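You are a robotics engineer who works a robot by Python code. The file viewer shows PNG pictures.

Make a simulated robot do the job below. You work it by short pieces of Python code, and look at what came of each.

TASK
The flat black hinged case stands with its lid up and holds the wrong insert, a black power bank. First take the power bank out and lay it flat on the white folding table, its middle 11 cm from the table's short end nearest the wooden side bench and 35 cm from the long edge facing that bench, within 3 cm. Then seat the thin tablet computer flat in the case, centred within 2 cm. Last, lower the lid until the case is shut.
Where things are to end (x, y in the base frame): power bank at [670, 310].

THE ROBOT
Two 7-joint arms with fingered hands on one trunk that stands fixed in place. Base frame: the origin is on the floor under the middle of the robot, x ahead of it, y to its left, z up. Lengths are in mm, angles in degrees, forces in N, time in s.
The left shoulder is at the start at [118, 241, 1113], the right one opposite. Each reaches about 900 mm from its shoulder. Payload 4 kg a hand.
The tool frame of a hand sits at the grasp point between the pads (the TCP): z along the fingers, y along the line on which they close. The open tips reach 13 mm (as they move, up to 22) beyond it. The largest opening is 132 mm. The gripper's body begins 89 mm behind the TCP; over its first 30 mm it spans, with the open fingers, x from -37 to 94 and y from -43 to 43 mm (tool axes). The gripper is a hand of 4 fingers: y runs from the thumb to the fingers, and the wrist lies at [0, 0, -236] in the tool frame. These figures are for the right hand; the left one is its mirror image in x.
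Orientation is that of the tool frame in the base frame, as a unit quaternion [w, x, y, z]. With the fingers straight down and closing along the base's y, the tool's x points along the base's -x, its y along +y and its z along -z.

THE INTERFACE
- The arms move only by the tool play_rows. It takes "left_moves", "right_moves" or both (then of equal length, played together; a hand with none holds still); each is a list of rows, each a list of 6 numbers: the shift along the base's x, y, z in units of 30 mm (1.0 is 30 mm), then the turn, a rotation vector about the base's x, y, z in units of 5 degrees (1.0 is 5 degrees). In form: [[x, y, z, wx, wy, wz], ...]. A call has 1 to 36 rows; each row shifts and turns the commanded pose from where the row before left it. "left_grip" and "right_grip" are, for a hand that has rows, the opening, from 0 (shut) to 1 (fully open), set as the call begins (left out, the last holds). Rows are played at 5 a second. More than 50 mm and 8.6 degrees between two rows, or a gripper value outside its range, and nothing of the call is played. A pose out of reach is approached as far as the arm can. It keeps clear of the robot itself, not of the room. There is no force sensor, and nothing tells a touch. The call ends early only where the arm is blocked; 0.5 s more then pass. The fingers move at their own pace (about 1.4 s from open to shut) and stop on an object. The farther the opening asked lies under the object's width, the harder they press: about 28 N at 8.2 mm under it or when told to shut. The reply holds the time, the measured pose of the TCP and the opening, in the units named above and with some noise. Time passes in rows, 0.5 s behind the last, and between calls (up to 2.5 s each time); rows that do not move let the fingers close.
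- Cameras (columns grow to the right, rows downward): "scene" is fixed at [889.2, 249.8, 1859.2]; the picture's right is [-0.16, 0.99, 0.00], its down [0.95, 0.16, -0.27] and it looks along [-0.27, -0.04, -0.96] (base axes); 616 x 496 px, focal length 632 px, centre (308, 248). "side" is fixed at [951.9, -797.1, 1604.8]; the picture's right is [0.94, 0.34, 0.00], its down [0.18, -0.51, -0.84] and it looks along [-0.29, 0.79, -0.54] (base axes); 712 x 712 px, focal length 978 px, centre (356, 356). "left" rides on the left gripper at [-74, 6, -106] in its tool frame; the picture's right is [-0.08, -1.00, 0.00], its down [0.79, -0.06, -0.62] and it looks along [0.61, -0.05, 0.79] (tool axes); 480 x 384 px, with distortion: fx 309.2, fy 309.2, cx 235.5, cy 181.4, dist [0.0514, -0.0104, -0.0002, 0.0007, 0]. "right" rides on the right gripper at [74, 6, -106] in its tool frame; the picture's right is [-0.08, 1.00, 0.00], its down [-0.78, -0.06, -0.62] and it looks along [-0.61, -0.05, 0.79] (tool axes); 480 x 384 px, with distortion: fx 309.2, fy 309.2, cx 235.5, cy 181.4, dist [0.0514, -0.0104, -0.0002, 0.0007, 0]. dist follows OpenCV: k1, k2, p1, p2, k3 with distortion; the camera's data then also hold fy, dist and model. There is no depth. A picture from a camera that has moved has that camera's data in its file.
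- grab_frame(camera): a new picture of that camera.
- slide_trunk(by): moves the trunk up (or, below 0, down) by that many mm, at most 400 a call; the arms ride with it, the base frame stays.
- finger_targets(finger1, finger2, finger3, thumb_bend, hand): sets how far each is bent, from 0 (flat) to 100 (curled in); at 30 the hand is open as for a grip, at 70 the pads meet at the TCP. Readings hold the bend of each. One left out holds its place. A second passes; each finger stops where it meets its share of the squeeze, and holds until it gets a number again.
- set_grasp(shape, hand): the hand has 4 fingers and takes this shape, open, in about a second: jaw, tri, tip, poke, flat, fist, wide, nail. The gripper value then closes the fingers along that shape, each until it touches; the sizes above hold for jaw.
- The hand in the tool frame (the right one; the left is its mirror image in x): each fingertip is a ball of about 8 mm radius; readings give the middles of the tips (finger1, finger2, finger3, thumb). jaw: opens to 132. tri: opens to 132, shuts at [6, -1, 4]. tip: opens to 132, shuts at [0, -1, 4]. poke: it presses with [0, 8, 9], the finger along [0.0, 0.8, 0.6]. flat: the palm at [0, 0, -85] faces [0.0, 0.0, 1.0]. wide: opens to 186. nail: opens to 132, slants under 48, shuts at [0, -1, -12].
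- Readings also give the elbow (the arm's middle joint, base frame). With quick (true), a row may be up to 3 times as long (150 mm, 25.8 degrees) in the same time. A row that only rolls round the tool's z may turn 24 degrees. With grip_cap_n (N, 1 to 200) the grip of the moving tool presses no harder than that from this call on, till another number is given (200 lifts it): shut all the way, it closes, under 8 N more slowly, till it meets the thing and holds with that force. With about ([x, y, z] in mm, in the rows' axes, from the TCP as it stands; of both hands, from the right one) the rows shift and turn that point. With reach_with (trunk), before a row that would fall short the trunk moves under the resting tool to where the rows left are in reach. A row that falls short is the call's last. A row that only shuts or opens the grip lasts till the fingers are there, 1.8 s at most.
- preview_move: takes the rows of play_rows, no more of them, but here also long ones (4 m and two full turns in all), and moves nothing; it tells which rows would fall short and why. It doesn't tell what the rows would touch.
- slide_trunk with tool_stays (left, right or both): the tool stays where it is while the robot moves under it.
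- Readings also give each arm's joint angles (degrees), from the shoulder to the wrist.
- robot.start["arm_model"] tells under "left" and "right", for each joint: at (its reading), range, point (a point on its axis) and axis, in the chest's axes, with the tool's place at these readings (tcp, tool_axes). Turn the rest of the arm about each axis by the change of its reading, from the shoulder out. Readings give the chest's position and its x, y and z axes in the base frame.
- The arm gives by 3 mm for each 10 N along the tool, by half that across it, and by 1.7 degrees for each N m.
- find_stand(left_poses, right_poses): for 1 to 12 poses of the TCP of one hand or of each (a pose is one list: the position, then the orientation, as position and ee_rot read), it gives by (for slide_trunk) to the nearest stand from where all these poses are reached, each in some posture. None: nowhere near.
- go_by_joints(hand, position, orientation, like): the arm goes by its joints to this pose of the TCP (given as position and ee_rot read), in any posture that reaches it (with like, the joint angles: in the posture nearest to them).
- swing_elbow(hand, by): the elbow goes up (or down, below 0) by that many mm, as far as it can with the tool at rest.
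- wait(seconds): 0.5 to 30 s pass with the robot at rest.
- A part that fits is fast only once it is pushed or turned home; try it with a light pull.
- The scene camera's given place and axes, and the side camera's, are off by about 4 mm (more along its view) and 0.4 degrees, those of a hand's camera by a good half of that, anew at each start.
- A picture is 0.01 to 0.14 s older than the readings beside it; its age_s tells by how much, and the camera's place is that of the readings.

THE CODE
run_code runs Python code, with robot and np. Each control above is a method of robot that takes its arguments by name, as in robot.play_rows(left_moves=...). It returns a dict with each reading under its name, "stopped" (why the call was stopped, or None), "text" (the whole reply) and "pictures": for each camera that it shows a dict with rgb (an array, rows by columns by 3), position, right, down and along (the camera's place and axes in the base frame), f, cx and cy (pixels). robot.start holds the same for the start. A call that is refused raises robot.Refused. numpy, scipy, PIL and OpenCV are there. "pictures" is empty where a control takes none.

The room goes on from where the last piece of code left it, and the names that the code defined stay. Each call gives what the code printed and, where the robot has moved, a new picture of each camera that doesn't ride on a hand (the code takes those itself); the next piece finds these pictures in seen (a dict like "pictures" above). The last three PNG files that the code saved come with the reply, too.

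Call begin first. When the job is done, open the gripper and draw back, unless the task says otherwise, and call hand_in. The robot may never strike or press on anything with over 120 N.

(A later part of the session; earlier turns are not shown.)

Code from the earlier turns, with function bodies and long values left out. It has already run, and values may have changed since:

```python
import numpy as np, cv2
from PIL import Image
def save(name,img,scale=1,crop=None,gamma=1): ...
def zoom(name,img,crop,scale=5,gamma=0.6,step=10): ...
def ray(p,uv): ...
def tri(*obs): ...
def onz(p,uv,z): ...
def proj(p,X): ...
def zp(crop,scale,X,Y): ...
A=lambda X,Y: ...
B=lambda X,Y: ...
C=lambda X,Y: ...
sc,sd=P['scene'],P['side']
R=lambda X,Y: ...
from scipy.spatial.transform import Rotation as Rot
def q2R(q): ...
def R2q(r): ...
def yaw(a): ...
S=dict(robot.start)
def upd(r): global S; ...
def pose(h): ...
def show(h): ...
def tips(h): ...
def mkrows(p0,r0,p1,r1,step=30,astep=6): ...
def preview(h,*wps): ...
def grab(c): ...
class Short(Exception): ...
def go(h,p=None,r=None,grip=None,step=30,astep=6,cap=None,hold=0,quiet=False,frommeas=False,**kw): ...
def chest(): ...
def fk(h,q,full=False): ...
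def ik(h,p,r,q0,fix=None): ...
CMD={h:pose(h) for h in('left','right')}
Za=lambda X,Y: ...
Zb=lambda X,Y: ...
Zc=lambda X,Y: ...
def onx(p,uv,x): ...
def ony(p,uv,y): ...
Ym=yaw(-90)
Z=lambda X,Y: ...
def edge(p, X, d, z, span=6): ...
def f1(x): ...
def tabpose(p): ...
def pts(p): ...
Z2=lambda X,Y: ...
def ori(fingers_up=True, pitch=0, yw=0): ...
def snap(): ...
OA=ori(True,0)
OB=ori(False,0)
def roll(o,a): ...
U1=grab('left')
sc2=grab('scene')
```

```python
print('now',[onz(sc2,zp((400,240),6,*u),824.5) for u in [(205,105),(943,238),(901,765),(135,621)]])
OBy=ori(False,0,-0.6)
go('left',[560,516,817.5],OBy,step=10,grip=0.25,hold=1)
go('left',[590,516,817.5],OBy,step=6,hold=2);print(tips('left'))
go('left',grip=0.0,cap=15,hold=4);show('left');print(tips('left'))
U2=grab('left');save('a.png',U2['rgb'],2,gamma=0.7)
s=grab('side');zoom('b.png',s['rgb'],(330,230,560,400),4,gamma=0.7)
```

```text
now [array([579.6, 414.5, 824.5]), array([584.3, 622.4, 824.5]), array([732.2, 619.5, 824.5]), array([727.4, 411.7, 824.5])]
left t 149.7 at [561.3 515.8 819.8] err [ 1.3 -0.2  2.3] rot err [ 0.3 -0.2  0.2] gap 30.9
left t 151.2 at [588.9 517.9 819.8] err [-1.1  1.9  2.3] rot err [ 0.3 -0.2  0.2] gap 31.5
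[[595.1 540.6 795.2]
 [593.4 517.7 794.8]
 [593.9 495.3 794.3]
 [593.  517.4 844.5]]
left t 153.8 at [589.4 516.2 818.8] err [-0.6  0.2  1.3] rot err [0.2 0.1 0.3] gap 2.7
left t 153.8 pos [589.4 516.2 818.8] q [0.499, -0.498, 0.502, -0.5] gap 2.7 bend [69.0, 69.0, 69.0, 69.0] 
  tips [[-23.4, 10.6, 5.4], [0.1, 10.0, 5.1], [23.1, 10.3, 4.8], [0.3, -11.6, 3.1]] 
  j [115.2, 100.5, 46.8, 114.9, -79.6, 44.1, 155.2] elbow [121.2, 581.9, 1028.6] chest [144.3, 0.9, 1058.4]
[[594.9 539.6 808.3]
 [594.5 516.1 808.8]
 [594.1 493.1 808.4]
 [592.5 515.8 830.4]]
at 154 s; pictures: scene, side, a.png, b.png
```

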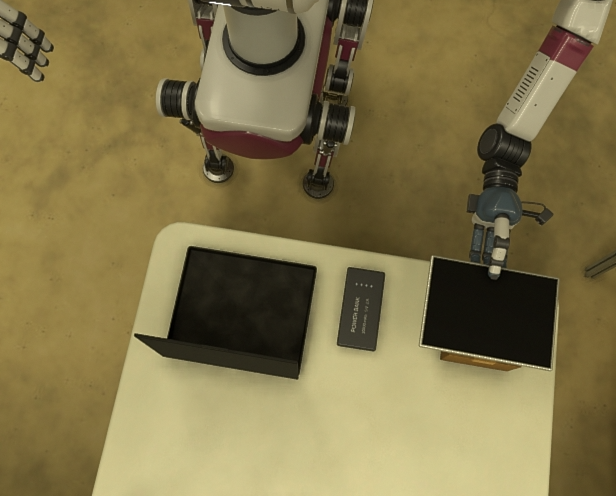

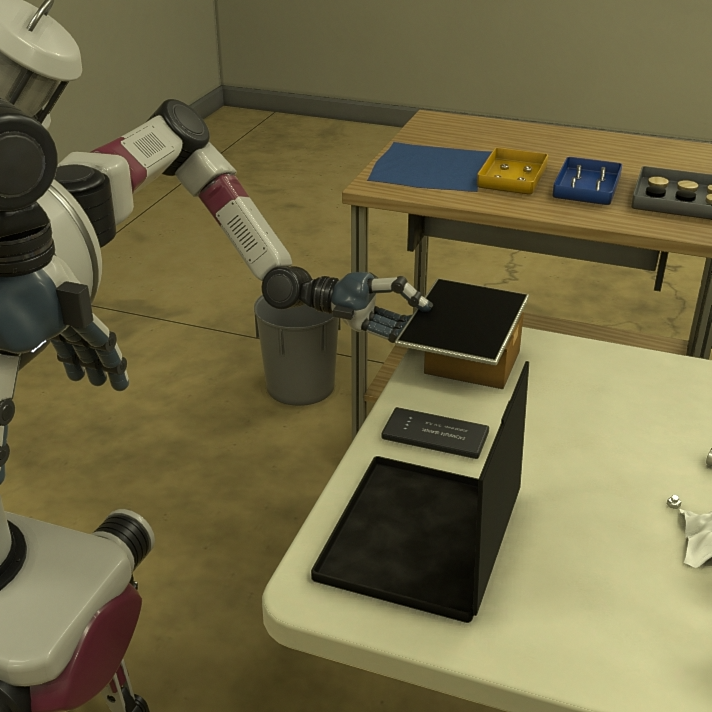

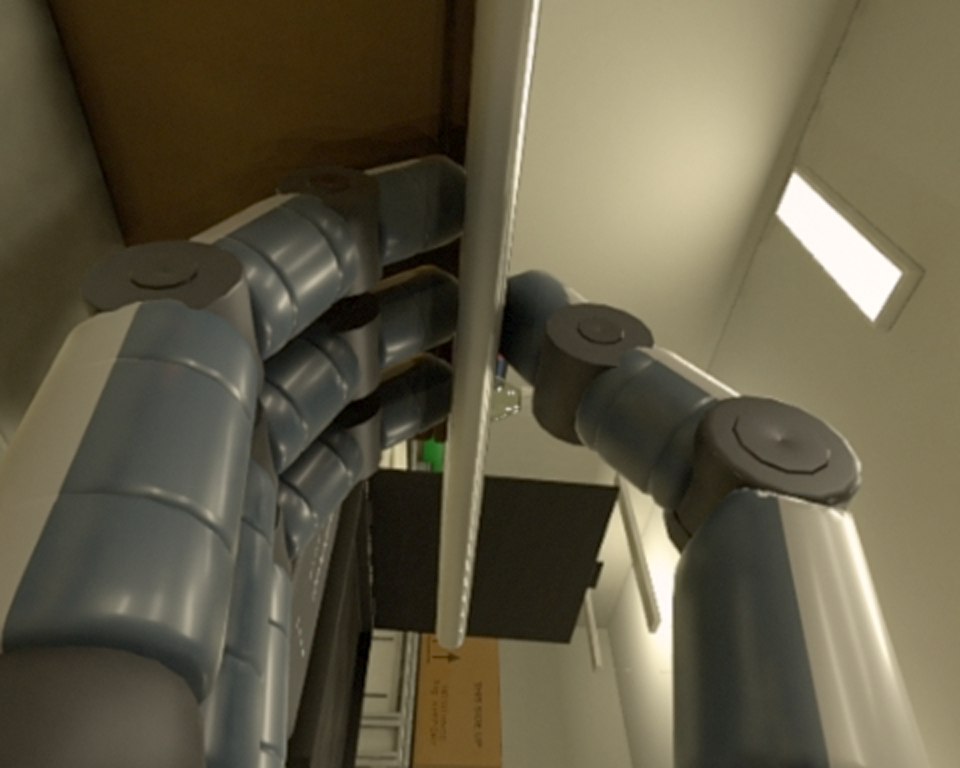

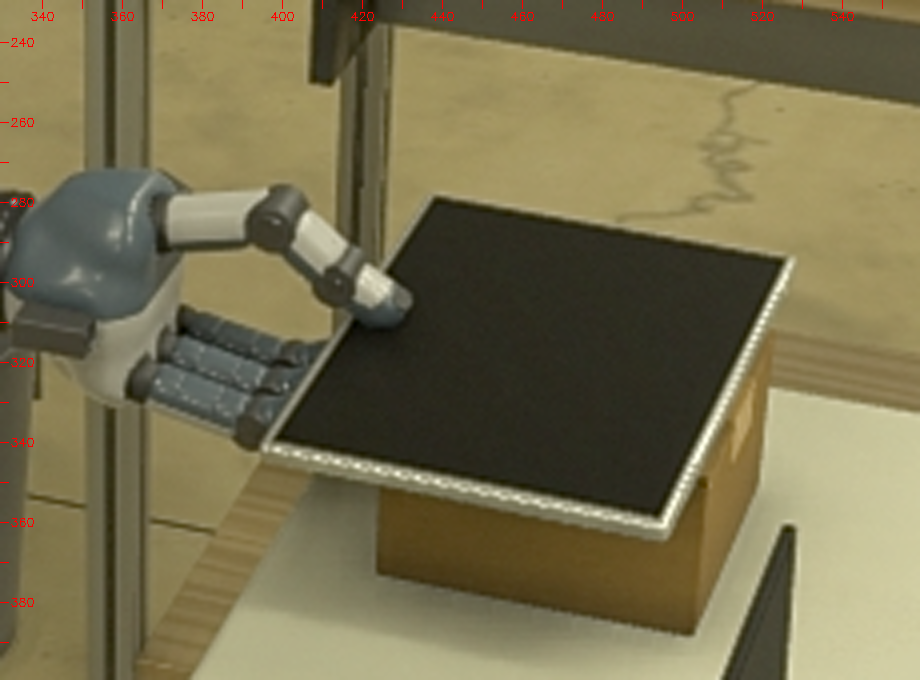

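```python
go('left',[590,516,820],OBy,step=2)
go('left',[568,516,820],OBy,step=3,hold=1)
go('left',[568,516,817.5],OBy,step=2,hold=1);print(tips('left'))
U2=grab('left');save('a.png',U2['rgb'],2,gamma=0.7)
s=grab('side');zoom('b.png',s['rgb'],(330,230,560,400),4,gamma=0.7)
sc2=grab('scene');zoom('c.png',sc2['rgb'],(400,220,580,390),6)
```

```text
left t 154.5 at [589.2 517.7 820.9] err [-0.8  1.7  0.9] rot err [0.2 0.1 0.3] gap 2.7
left t 156.5 at [566.1 517.5 820.7] err [-1.9  1.5  0.7] rot err [0.3 0.1 0.1] gap 2.7
left t 157.2 at [566.7 517.9 819.8] err [-1.3  1.9  2.3] rot err [ 0.3 -0.   0.3] gap 2.7
[[572.2 541.3 809.3]
 [571.8 517.8 809.8]
 [571.4 494.8 809.4]
 [569.8 517.5 831.4]]
at 157 s; pictures: scene, side, a.png, b.png, c.png
```

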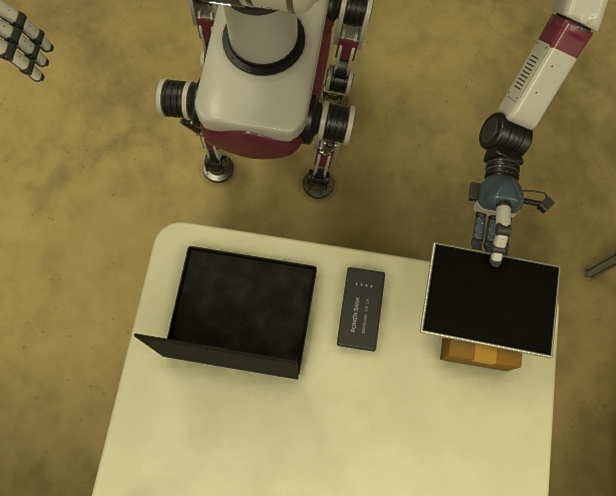

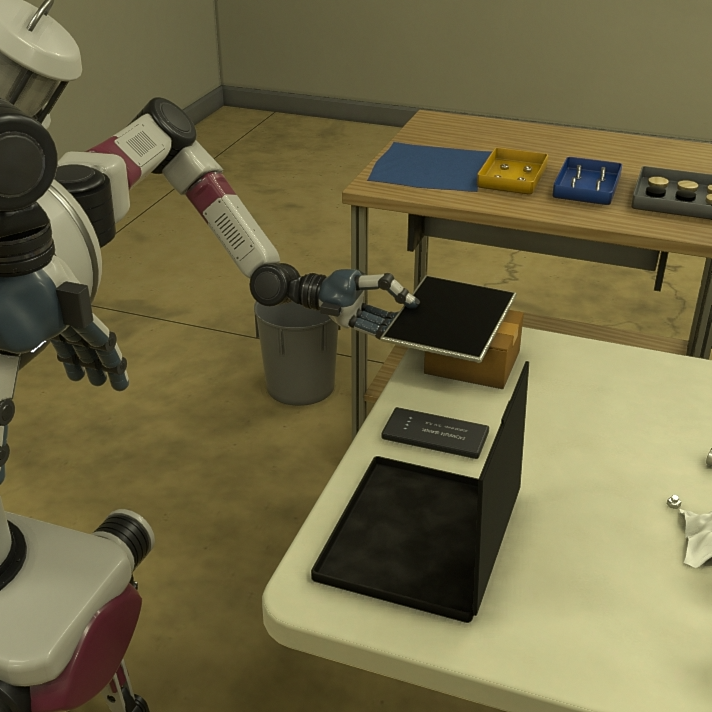

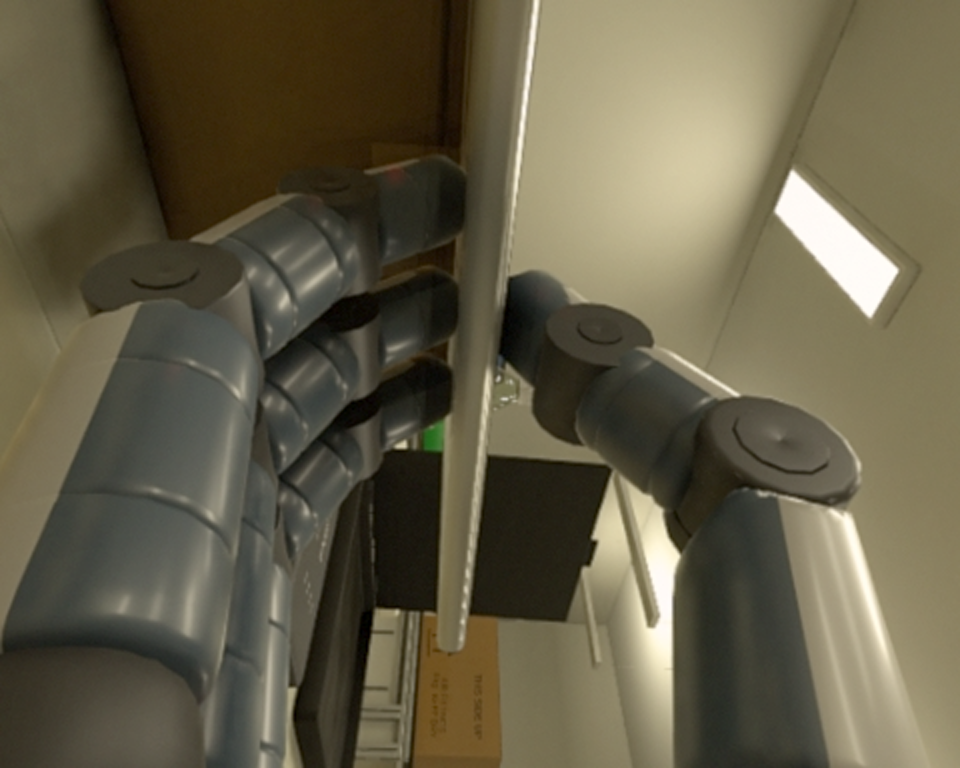

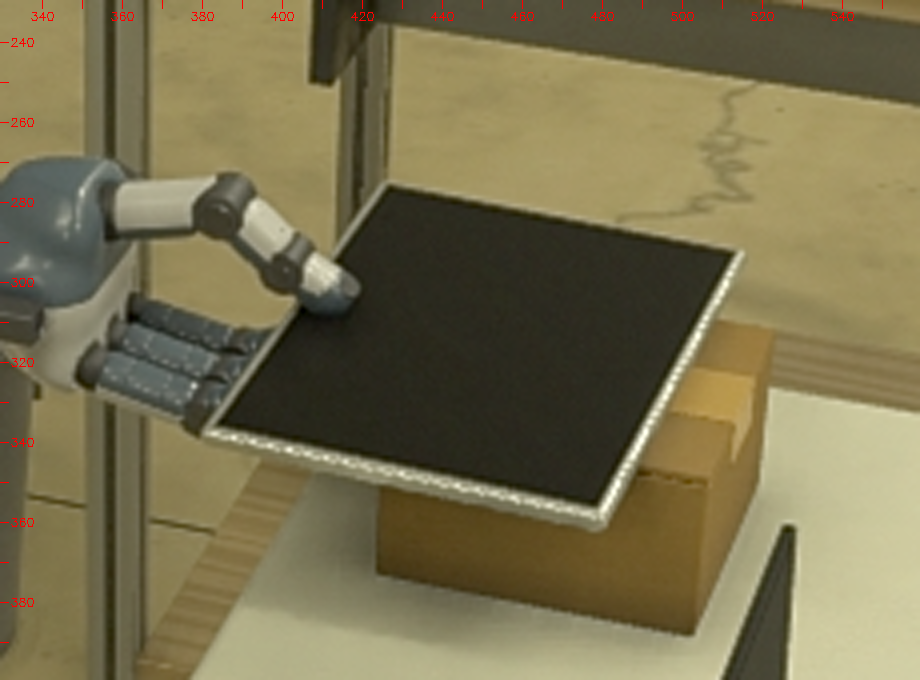

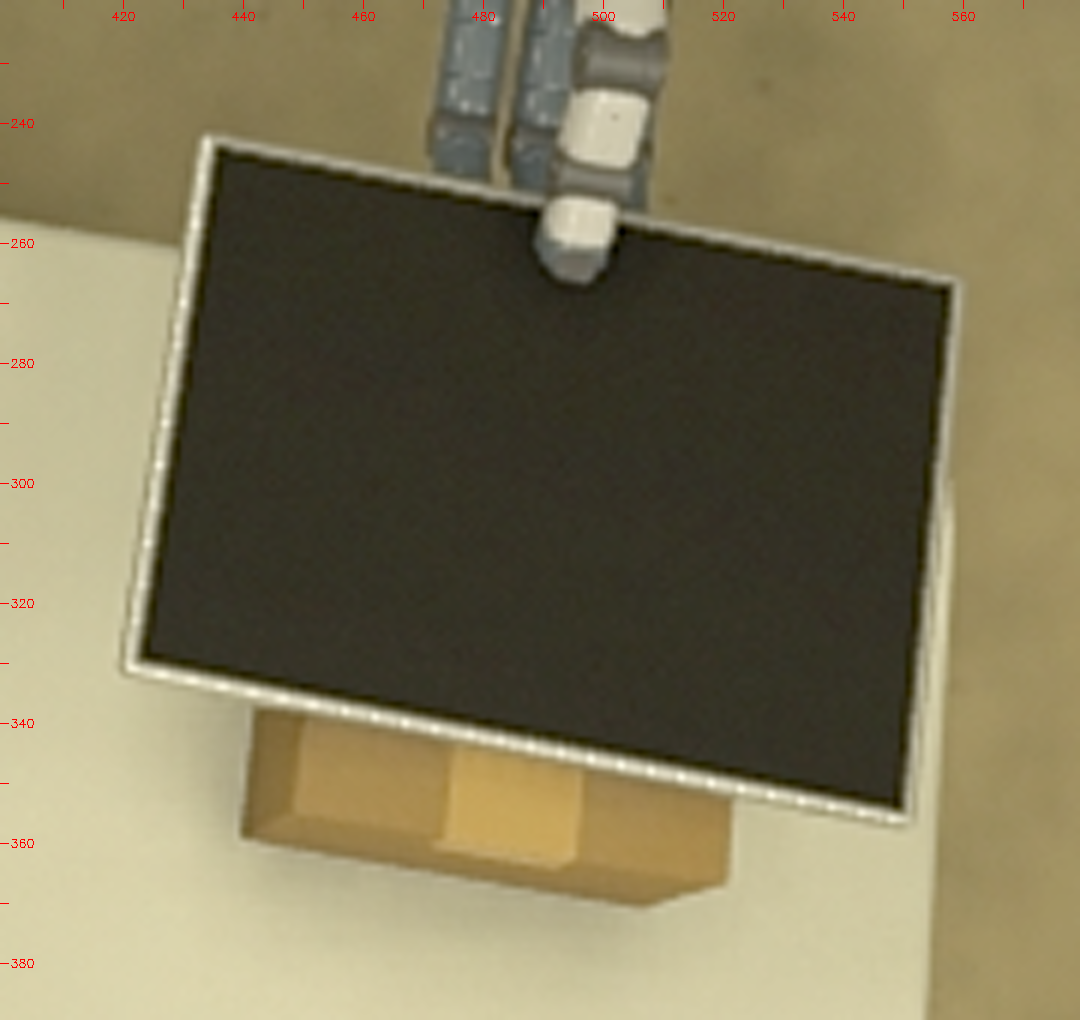

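```python
print('now',[onz(sc2,zp((400,220),6,*u),824.5) for u in [(217,147),(949,288),(902,810),(140,656)]])
go('left',[568,516,816.5],OBy,step=2)
go('left',grip=0.16,hold=3);print(tips('left'))
go('left',[592,516,817],OBy,step=5,hold=2);print(tips('left'))
go('left',grip=0.0,cap=200,hold=6);show('left');print(tips('left'))
U3=grab('left');save('a.png',U3['rgb'],2,gamma=0.7)
s=grab('side');zoom('b.png',s['rgb'],(330,230,560,400),4,gamma=0.7)
sc2=grab('scene');zoom('c.png',sc2['rgb'],(400,220,580,390),6)
```

```text
now [array([556.2, 415.4, 824.5]), array([563.8, 622.9, 824.5]), array([712.1, 618.6, 824.5]), array([704.1, 410.4, 824.5])]
left t 157.7 at [567.7 516.6 818.8] err [-0.3  0.6  2.3] rot err [ 0.3 -0.   0.3] gap 2.7
left t 159.5 at [567.7 516.5 818.8] err [-0.3  0.5  2.3] rot err [ 0.3 -0.   0.3] gap 19.3
[[572.5 539.4 801.4]
 [573.9 517.  800.4]
 [573.6 493.7 801.1]
 [572.  516.8 839.3]]
left t 161.0 at [591.  518.1 817.9] err [-1.   2.1  0.9] rot err [ 0.2 -0.1  0.3] gap 19.3
[[595.9 540.9 800.5]
 [597.2 518.5 799.5]
 [596.9 495.2 800.2]
 [595.3 518.4 838.4]]
left t 163.4 at [591.1 518.1 817.8] err [-0.9  2.1  0.8] rot err [ 0.3 -0.1  0.1] gap 2.0
left t 163.4 pos [591.1 518.1 817.8] q [0.5, -0.496, 0.503, -0.501] gap 2.0 bend [69.0, 69.0, 70.0, 69.0] 
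  tips [[-23.4, 9.5, 5.8], [-0.4, 8.6, 6.6], [22.8, 9.0, 5.7], [0.2, -10.6, 2.9]] 
  j [115.5, 100.0, 46.5, 114.4, -79.5, 44.1, 155.3] elbow [125.3, 585.3, 1029.3] chest [144.1, 0.8, 1058.4]
[[597.1 541.5 808.5]
 [597.7 518.5 809.2]
 [596.6 495.3 808.7]
 [594.  517.8 828.4]]
at 163 s; pictures: scene, side, a.png, b.png, c.png
```

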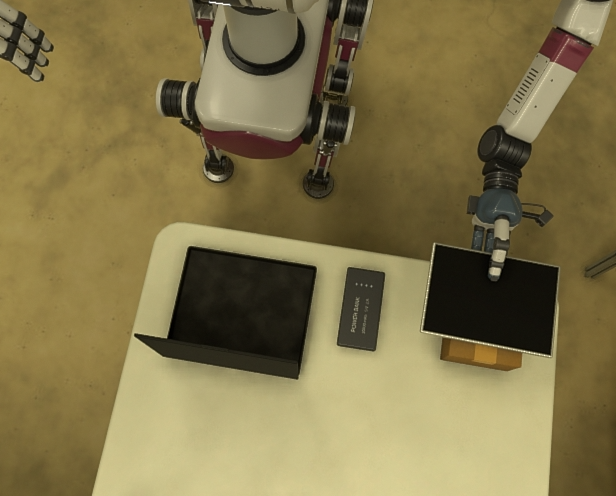

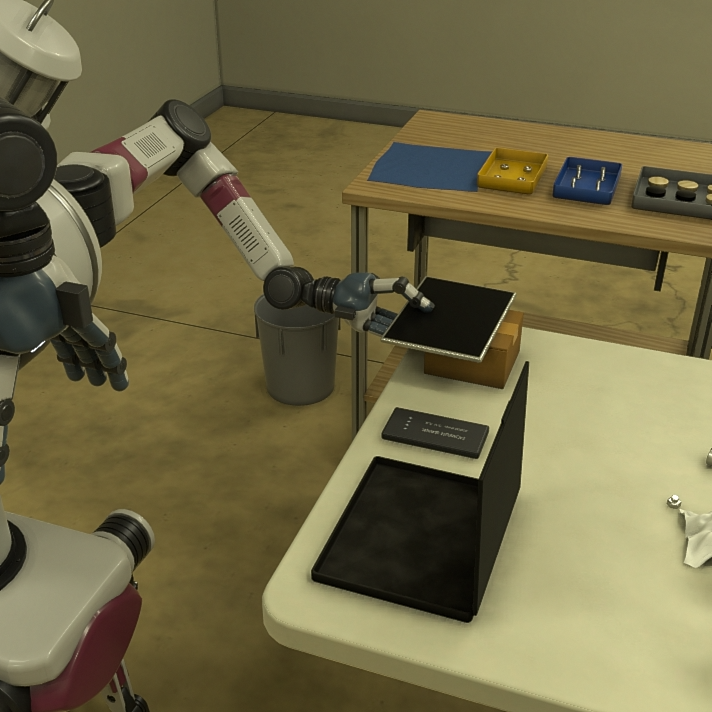

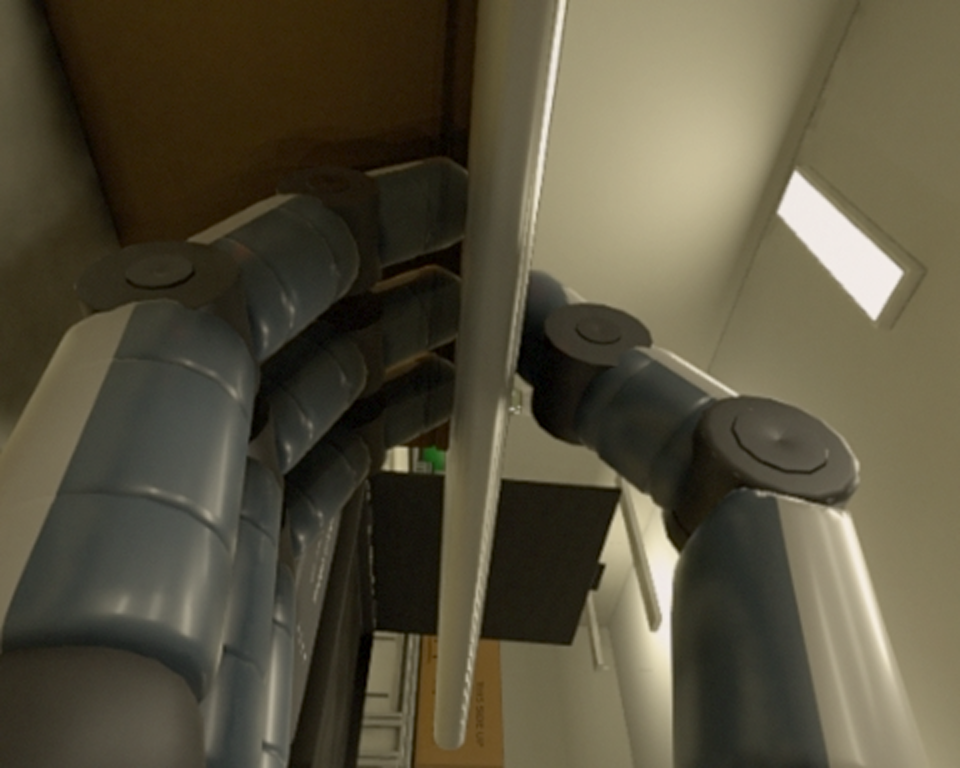

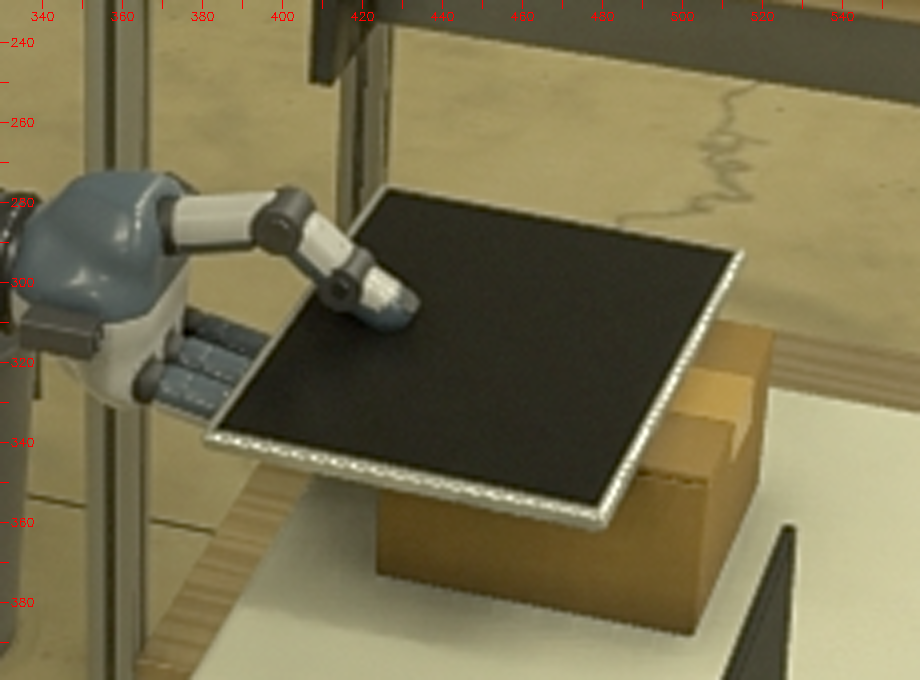

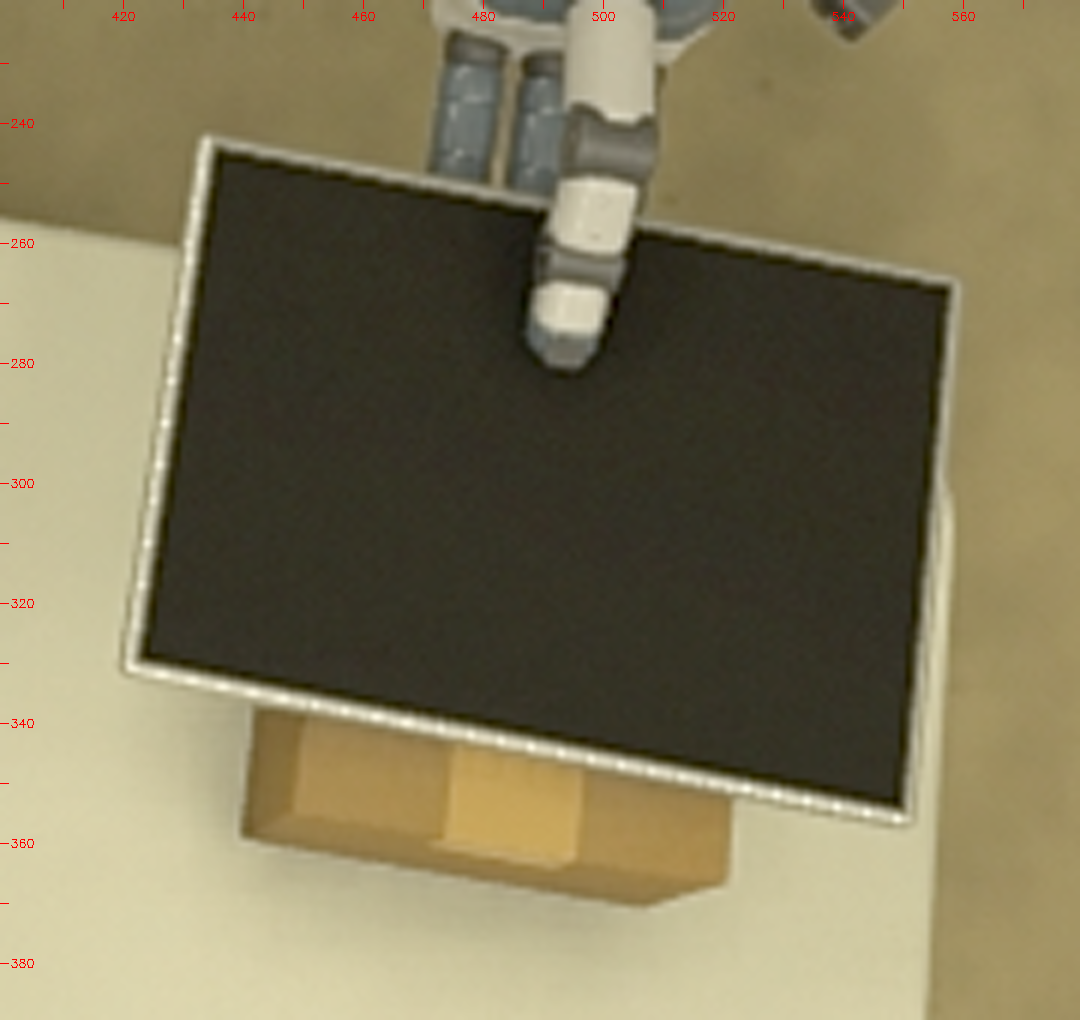

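```python
ims=[]
for z in (825,835,845):
    go('left',[592,516,z],OBy,step=2.5,hold=2);print(S['left_fingertips'])
    s=grab('side');ims.append(cv2.resize(s['rgb'][240:400,350:550],None,fx=3,fy=3,interpolation=cv2.INTER_CUBIC))
U4=grab('left')
r=upd(robot.wait(seconds=5))
U5=grab('left');s=grab('side');ims.append(cv2.resize(s['rgb'][240:400,350:550],None,fx=3,fy=3,interpolation=cv2.INTER_CUBIC))
show('left')
Image.fromarray(np.vstack([np.hstack(ims[:2]),np.hstack(ims[2:])])).save('b.png')
save('a.png',np.hstack([U4['rgb'],U5['rgb']]),1.5,gamma=0.7)
```

```text
left t 164.8 at [590.9 517.1 826.5] err [-1.1  1.1  1.5] rot err [0.3 0.2 0.2] gap 2.1
[[-23.4, 9.5, 5.8], [-0.4, 8.6, 6.6], [22.8, 9.0, 5.7], [0.2, -10.6, 2.9]]
left t 166.0 at [590.7 516.8 836.2] err [-1.3  0.8  1.2] rot err [-0.2  0.   0.1] gap 2.1
[[-23.4, 9.5, 5.8], [-0.4, 8.6, 6.6], [22.8, 9.0, 5.7], [0.2, -10.6, 2.9]]
left t 167.3 at [591.  517.7 847.2] err [-1.   1.7  2.2] rot err [-0.2  0.   0.1] gap 2.1
[[-23.4, 9.5, 5.8], [-0.4, 8.6, 6.6], [22.8, 9.0, 5.7], [0.2, -10.6, 2.9]]
left t 172.3 pos [591.1 517.6 847.1] q [-0.497, 0.499, -0.501, 0.503] gap 2.6 bend [70.0, 69.0, 70.0, 69.0] 
  tips [[-23.4, 9.5, 5.8], [-0.1, 9.2, 5.7], [22.8, 9.0, 5.7], [0.2, -10.6, 2.9]] 
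  j [116.6, 104.2, 51.0, 117.7, -78.0, 38.0, 153.5] elbow [103.2, 581.9, 1029.0] chest [144.3, 1.0, 1058.4]
at 172 s; pictures: scene, side, b.png, a.png
```

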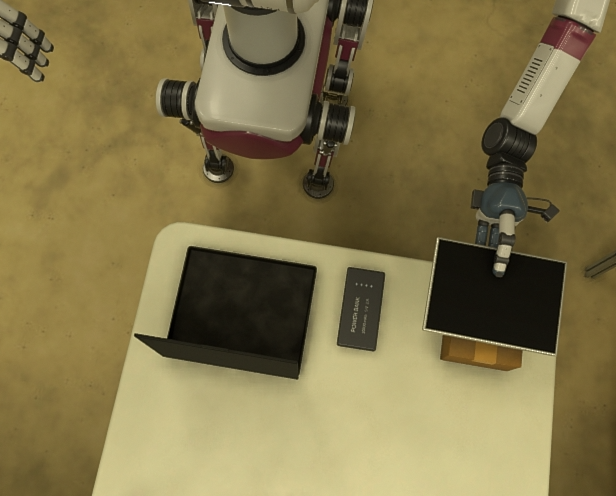

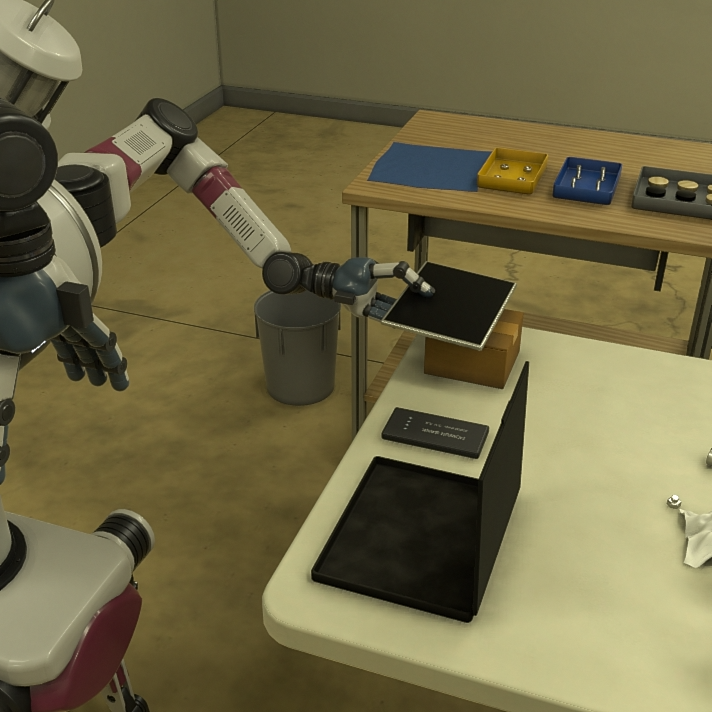

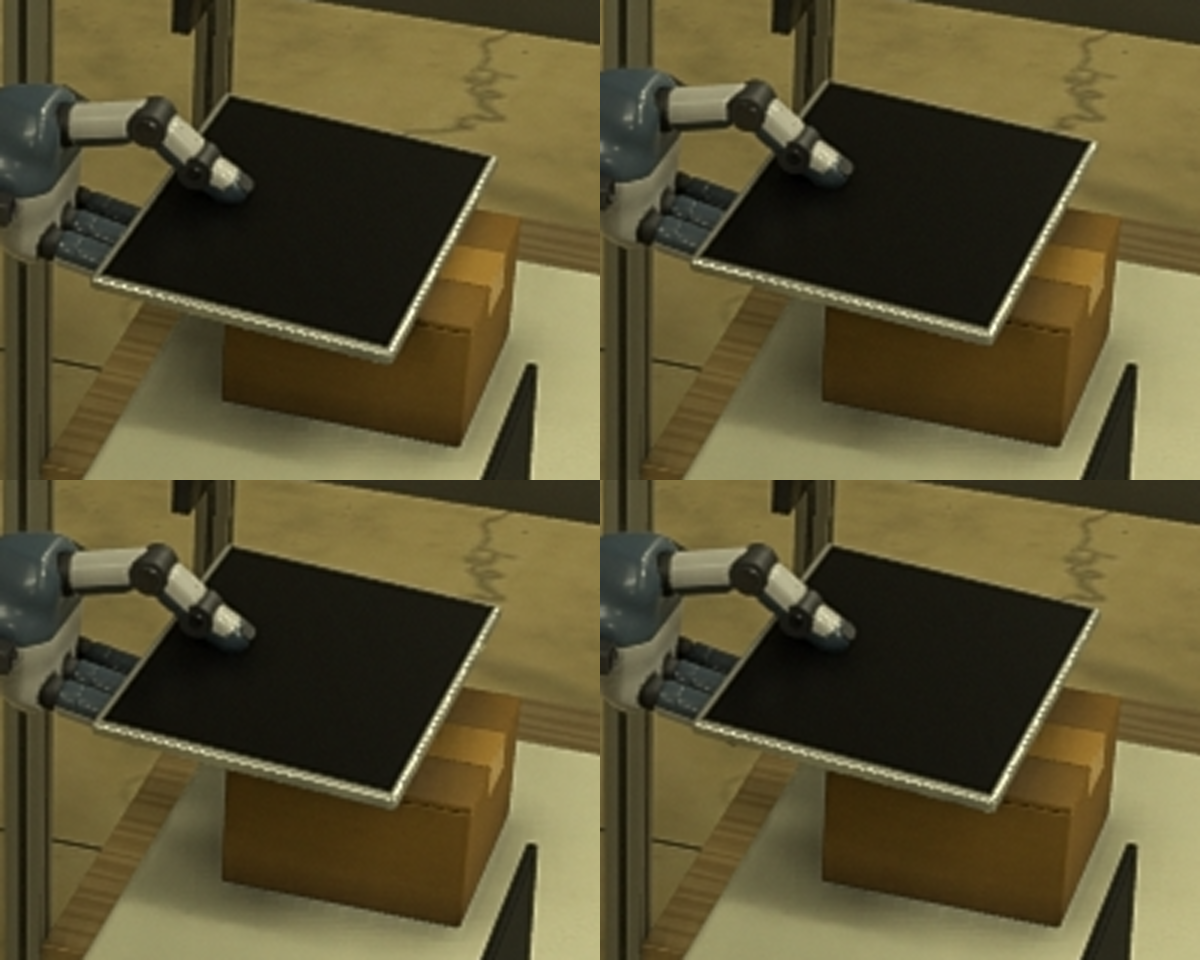

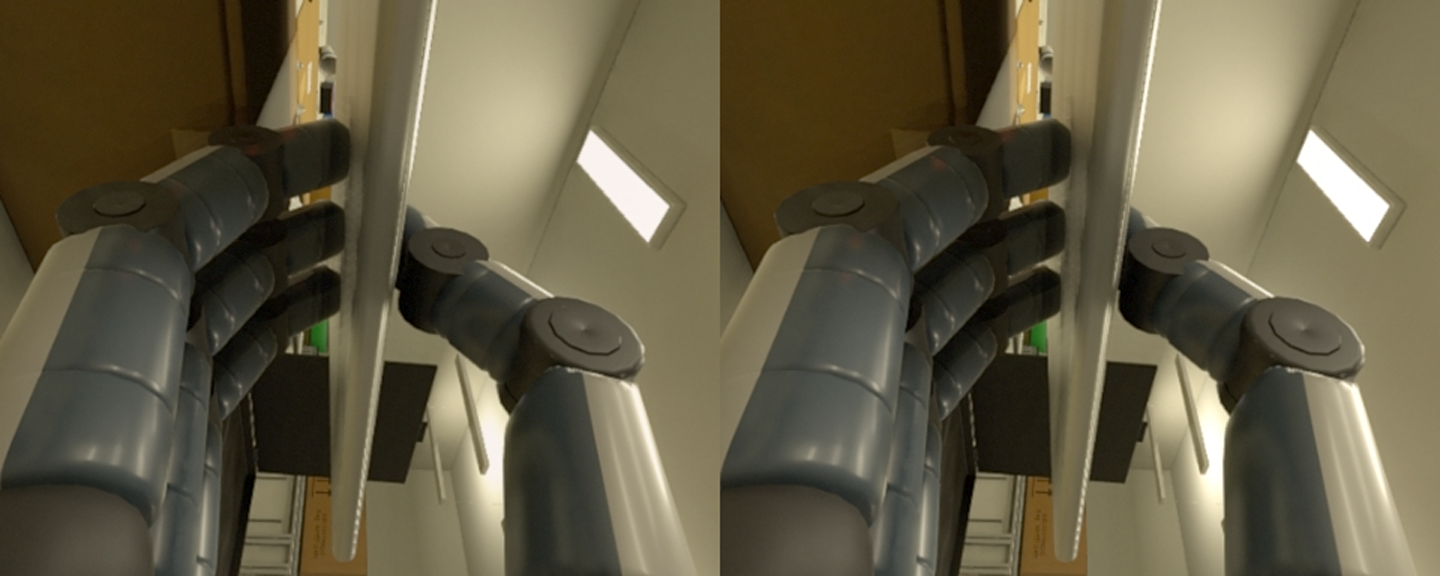

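```python
def totool(p,uv,xt,pz=None):
    P0,R0=pz if pz else pose('left')
    o,d=ray(p,uv);o=R0.inv().apply(o-P0);d=R0.inv().apply(d)
    return np.round(o+d*(xt-o[0])/d[0],1)
print('PIP',totool(U5,R(160,270),-33),'DIP',totool(U5,R(325,182),-32))
O0=ori(False,0,1.2)
preview('left',([600,516,855],O0),([600,101,855],O0),([595,101,800],ori(False,10,1.2)),([593,101,775],ori(False,14,1.2)),([593,101,815],ori(False,5,1.2)),([520,101,815],ori(False,5,1.2)))
go('left',[600,510,855],O0,step=4,astep=0.7)
go('left',[600,490,855],O0,step=10,quiet=True)
go('left',[600,120,855],O0,step=16)
go('left',[600,101,840],O0,step=8,hold=1)
show('left')
U6=grab('left');save('a.png',U6['rgb'],2,gamma=0.7)
s=grab('side');zoom('b.png',s['rgb'],(250,400,530,640),4,gamma=0.6)
sc2=grab('scene');zoom('c.png',sc2['rgb'],(130,180,340,380),5)
```

```text
PIP [-33.   40.9 -40.1] DIP [-32.   27.6  -7.6]
every row is in reach
left fingertips at the last pose, as now bent (base frame): [[523.0, 123.0, 805.0], [523.0, 100.0, 805.0], [524.0, 77.0, 805.0], [523.0, 100.0, 825.0]]
left t 173.7 at [599.2 510.  856. ] err [-0.8  0.   1. ] rot err [-0.1  0.2  0.1] gap 2.7
left t 179.9 at [597.9 121.4 855. ] err [-2.1  1.4  0. ] rot err [-0.1 -0.   0.3] gap 1.8
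left t 181.1 at [598.4 101.3 841. ] err [-1.6  0.3  1. ] rot err [-0.1 -0.   0.3] gap 1.9
left t 181.1 pos [598.4 101.3 841. ] q [-0.506, 0.507, -0.493, 0.494] gap 1.9 bend [70.0, 70.0, 70.0, 69.0] 
  tips [[-23.3, 9.2, 4.6], [-0.6, 9.0, 5.3], [23.5, 7.3, 4.6], [-0.1, -10.9, 3.6]] 
  j [86.2, 33.1, 73.5, 132.4, -39.2, 106.3, 95.7] elbow [419.9, 401.3, 893.0] chest [143.9, -0.0, 1058.5]
at 181 s; pictures: scene, side, a.png, b.png, c.png
```

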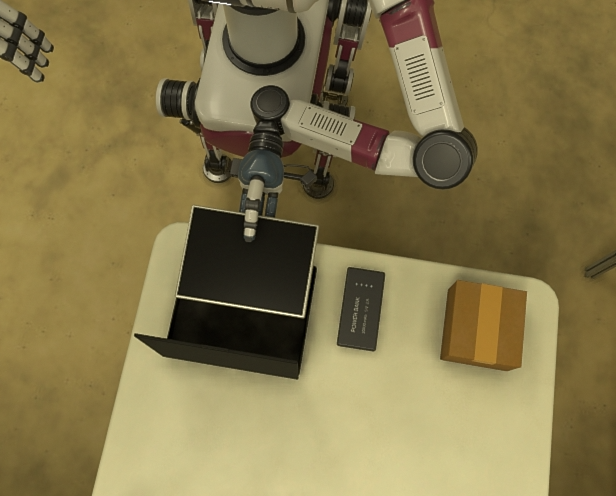

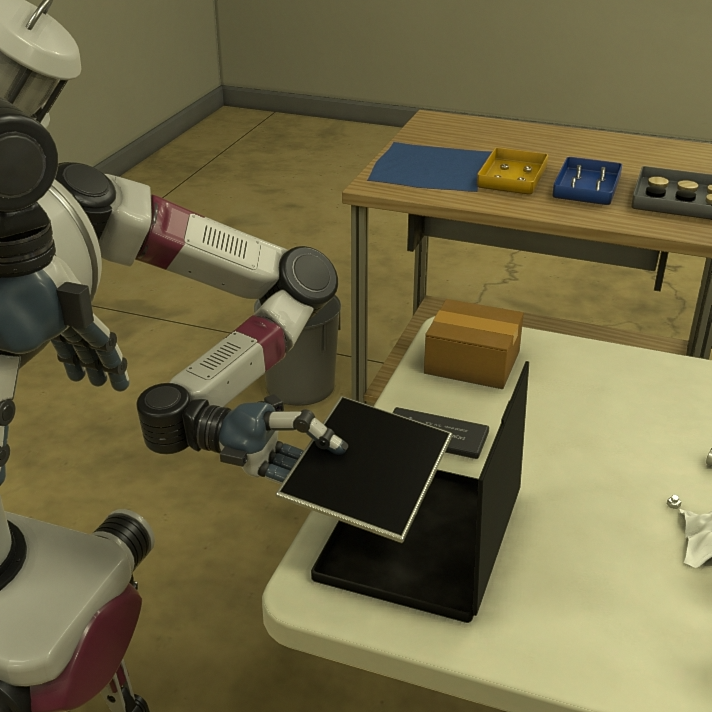

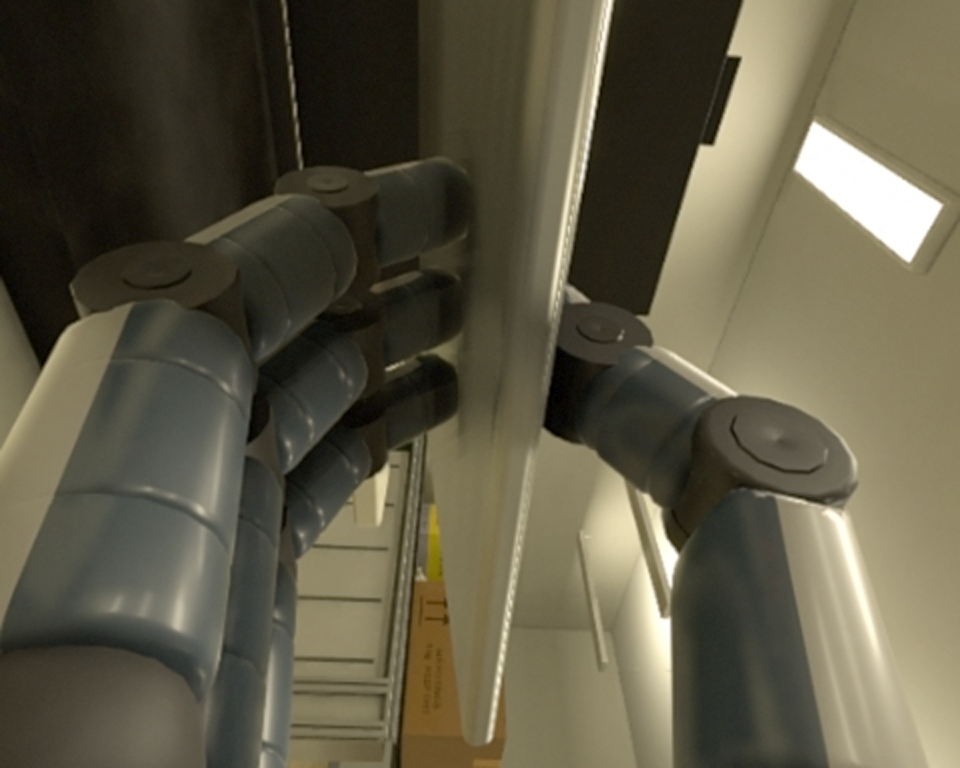

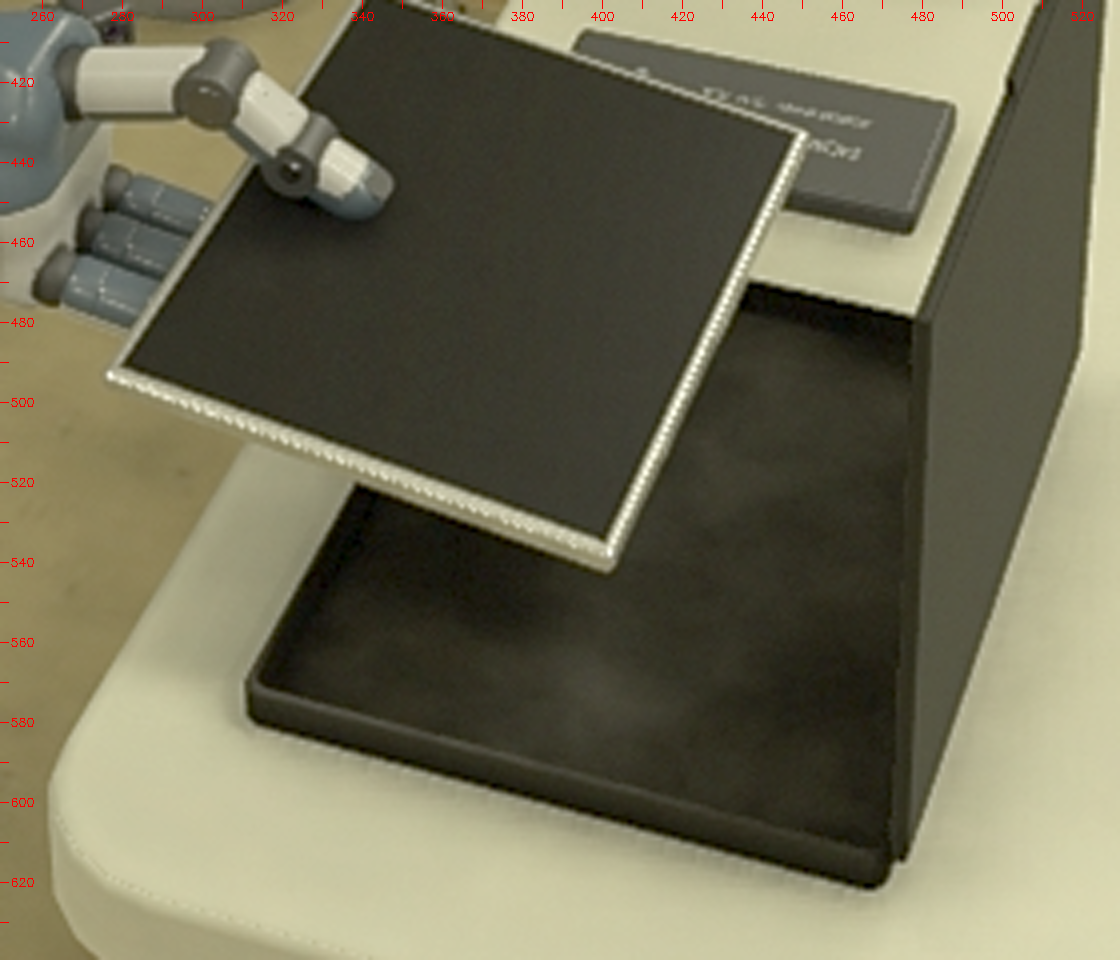

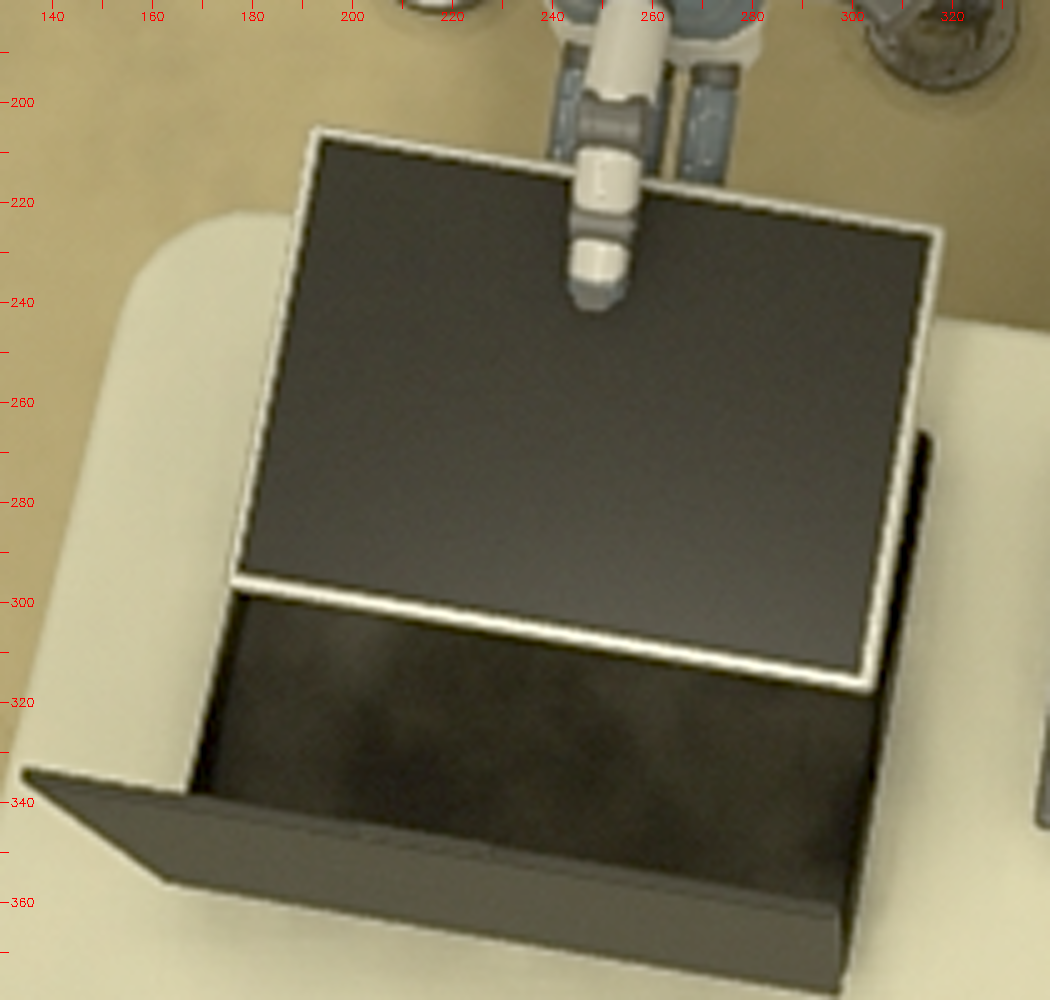

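```python
Sb=lambda X,Y: zp((250,400),4,X,Y); Sc=lambda X,Y: zp((130,180),5,X,Y)
print('near right',tri((s,Sb(124,367)),(sc2,Sc(321,139))))
print('far right',tri((s,Sb(603,537)),(sc2,Sc(240,573))))
print('far left',tri((s,Sb(798,136)),(sc2,Sc(861,677))))
print('case (same cameras) near right/left: (612.4,-17.2),(611.8,219.4); lid bottom -16.8, 219.2')
```

```text
near right (array([569.2,   2. , 854.5]), array([0.9, 0.9]))
far right (array([716.1,   2.6, 833.4]), array([1.5, 1.5]))
far left (array([716.6, 210.7, 828.8]), array([2.1, 2.1]))
case (same cameras) near right/left: (612.4,-17.2),(611.8,219.4); lid bottom -16.8, 219.2
at 181 s; pictures: none, as the robot has not moved
```

```python
O13=ori(False,13,1.1)
go('left',[597,96,830],ori(False,6,1.1),step=5,astep=2)
go('left',[596,96,800],O13,step=6,astep=2,hold=1)
show('left');print(tips('left'))
U6=grab('left');save('a.png',U6['rgb'],2,gamma=0.7)
s=grab('side');zoom('b.png',s['rgb'],(250,400,530,640),4,gamma=0.6)
sc2=grab('scene');zoom('c.png',sc2['rgb'],(130,180,340,380),5)
```

```text
left t 182.2 at [595.5  97.1 831. ] err [-1.5  1.1  1. ] rot err [ 0.2 -0.1  0.2] gap 1.9
left t 183.7 at [594.2  96.7 800.3] err [-1.8  0.7  0.3] rot err [ 0.  -0.   0.3] gap 1.9
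left t 183.7 pos [594.2  96.7 800.3] q [-0.446, 0.56, -0.547, 0.435] gap 1.9 bend [69.0, 70.0, 70.0, 69.0] 
  tips [[-23.3, 9.2, 4.6], [-0.6, 9.0, 5.3], [23.5, 7.3, 4.6], [-0.1, -10.9, 3.6]] 
  j [84.3, 33.1, 77.6, 133.2, -25.8, 104.4, 95.5] elbow [417.1, 405.4, 884.9] chest [143.7, -0.0, 1058.5]
[[596.1 120.1 790.3]
 [597.3  97.4 790.3]
 [597.6  73.3 792.1]
 [600.2  96.9 810.1]]
at 184 s; pictures: scene, side, a.png, b.png, c.png
```

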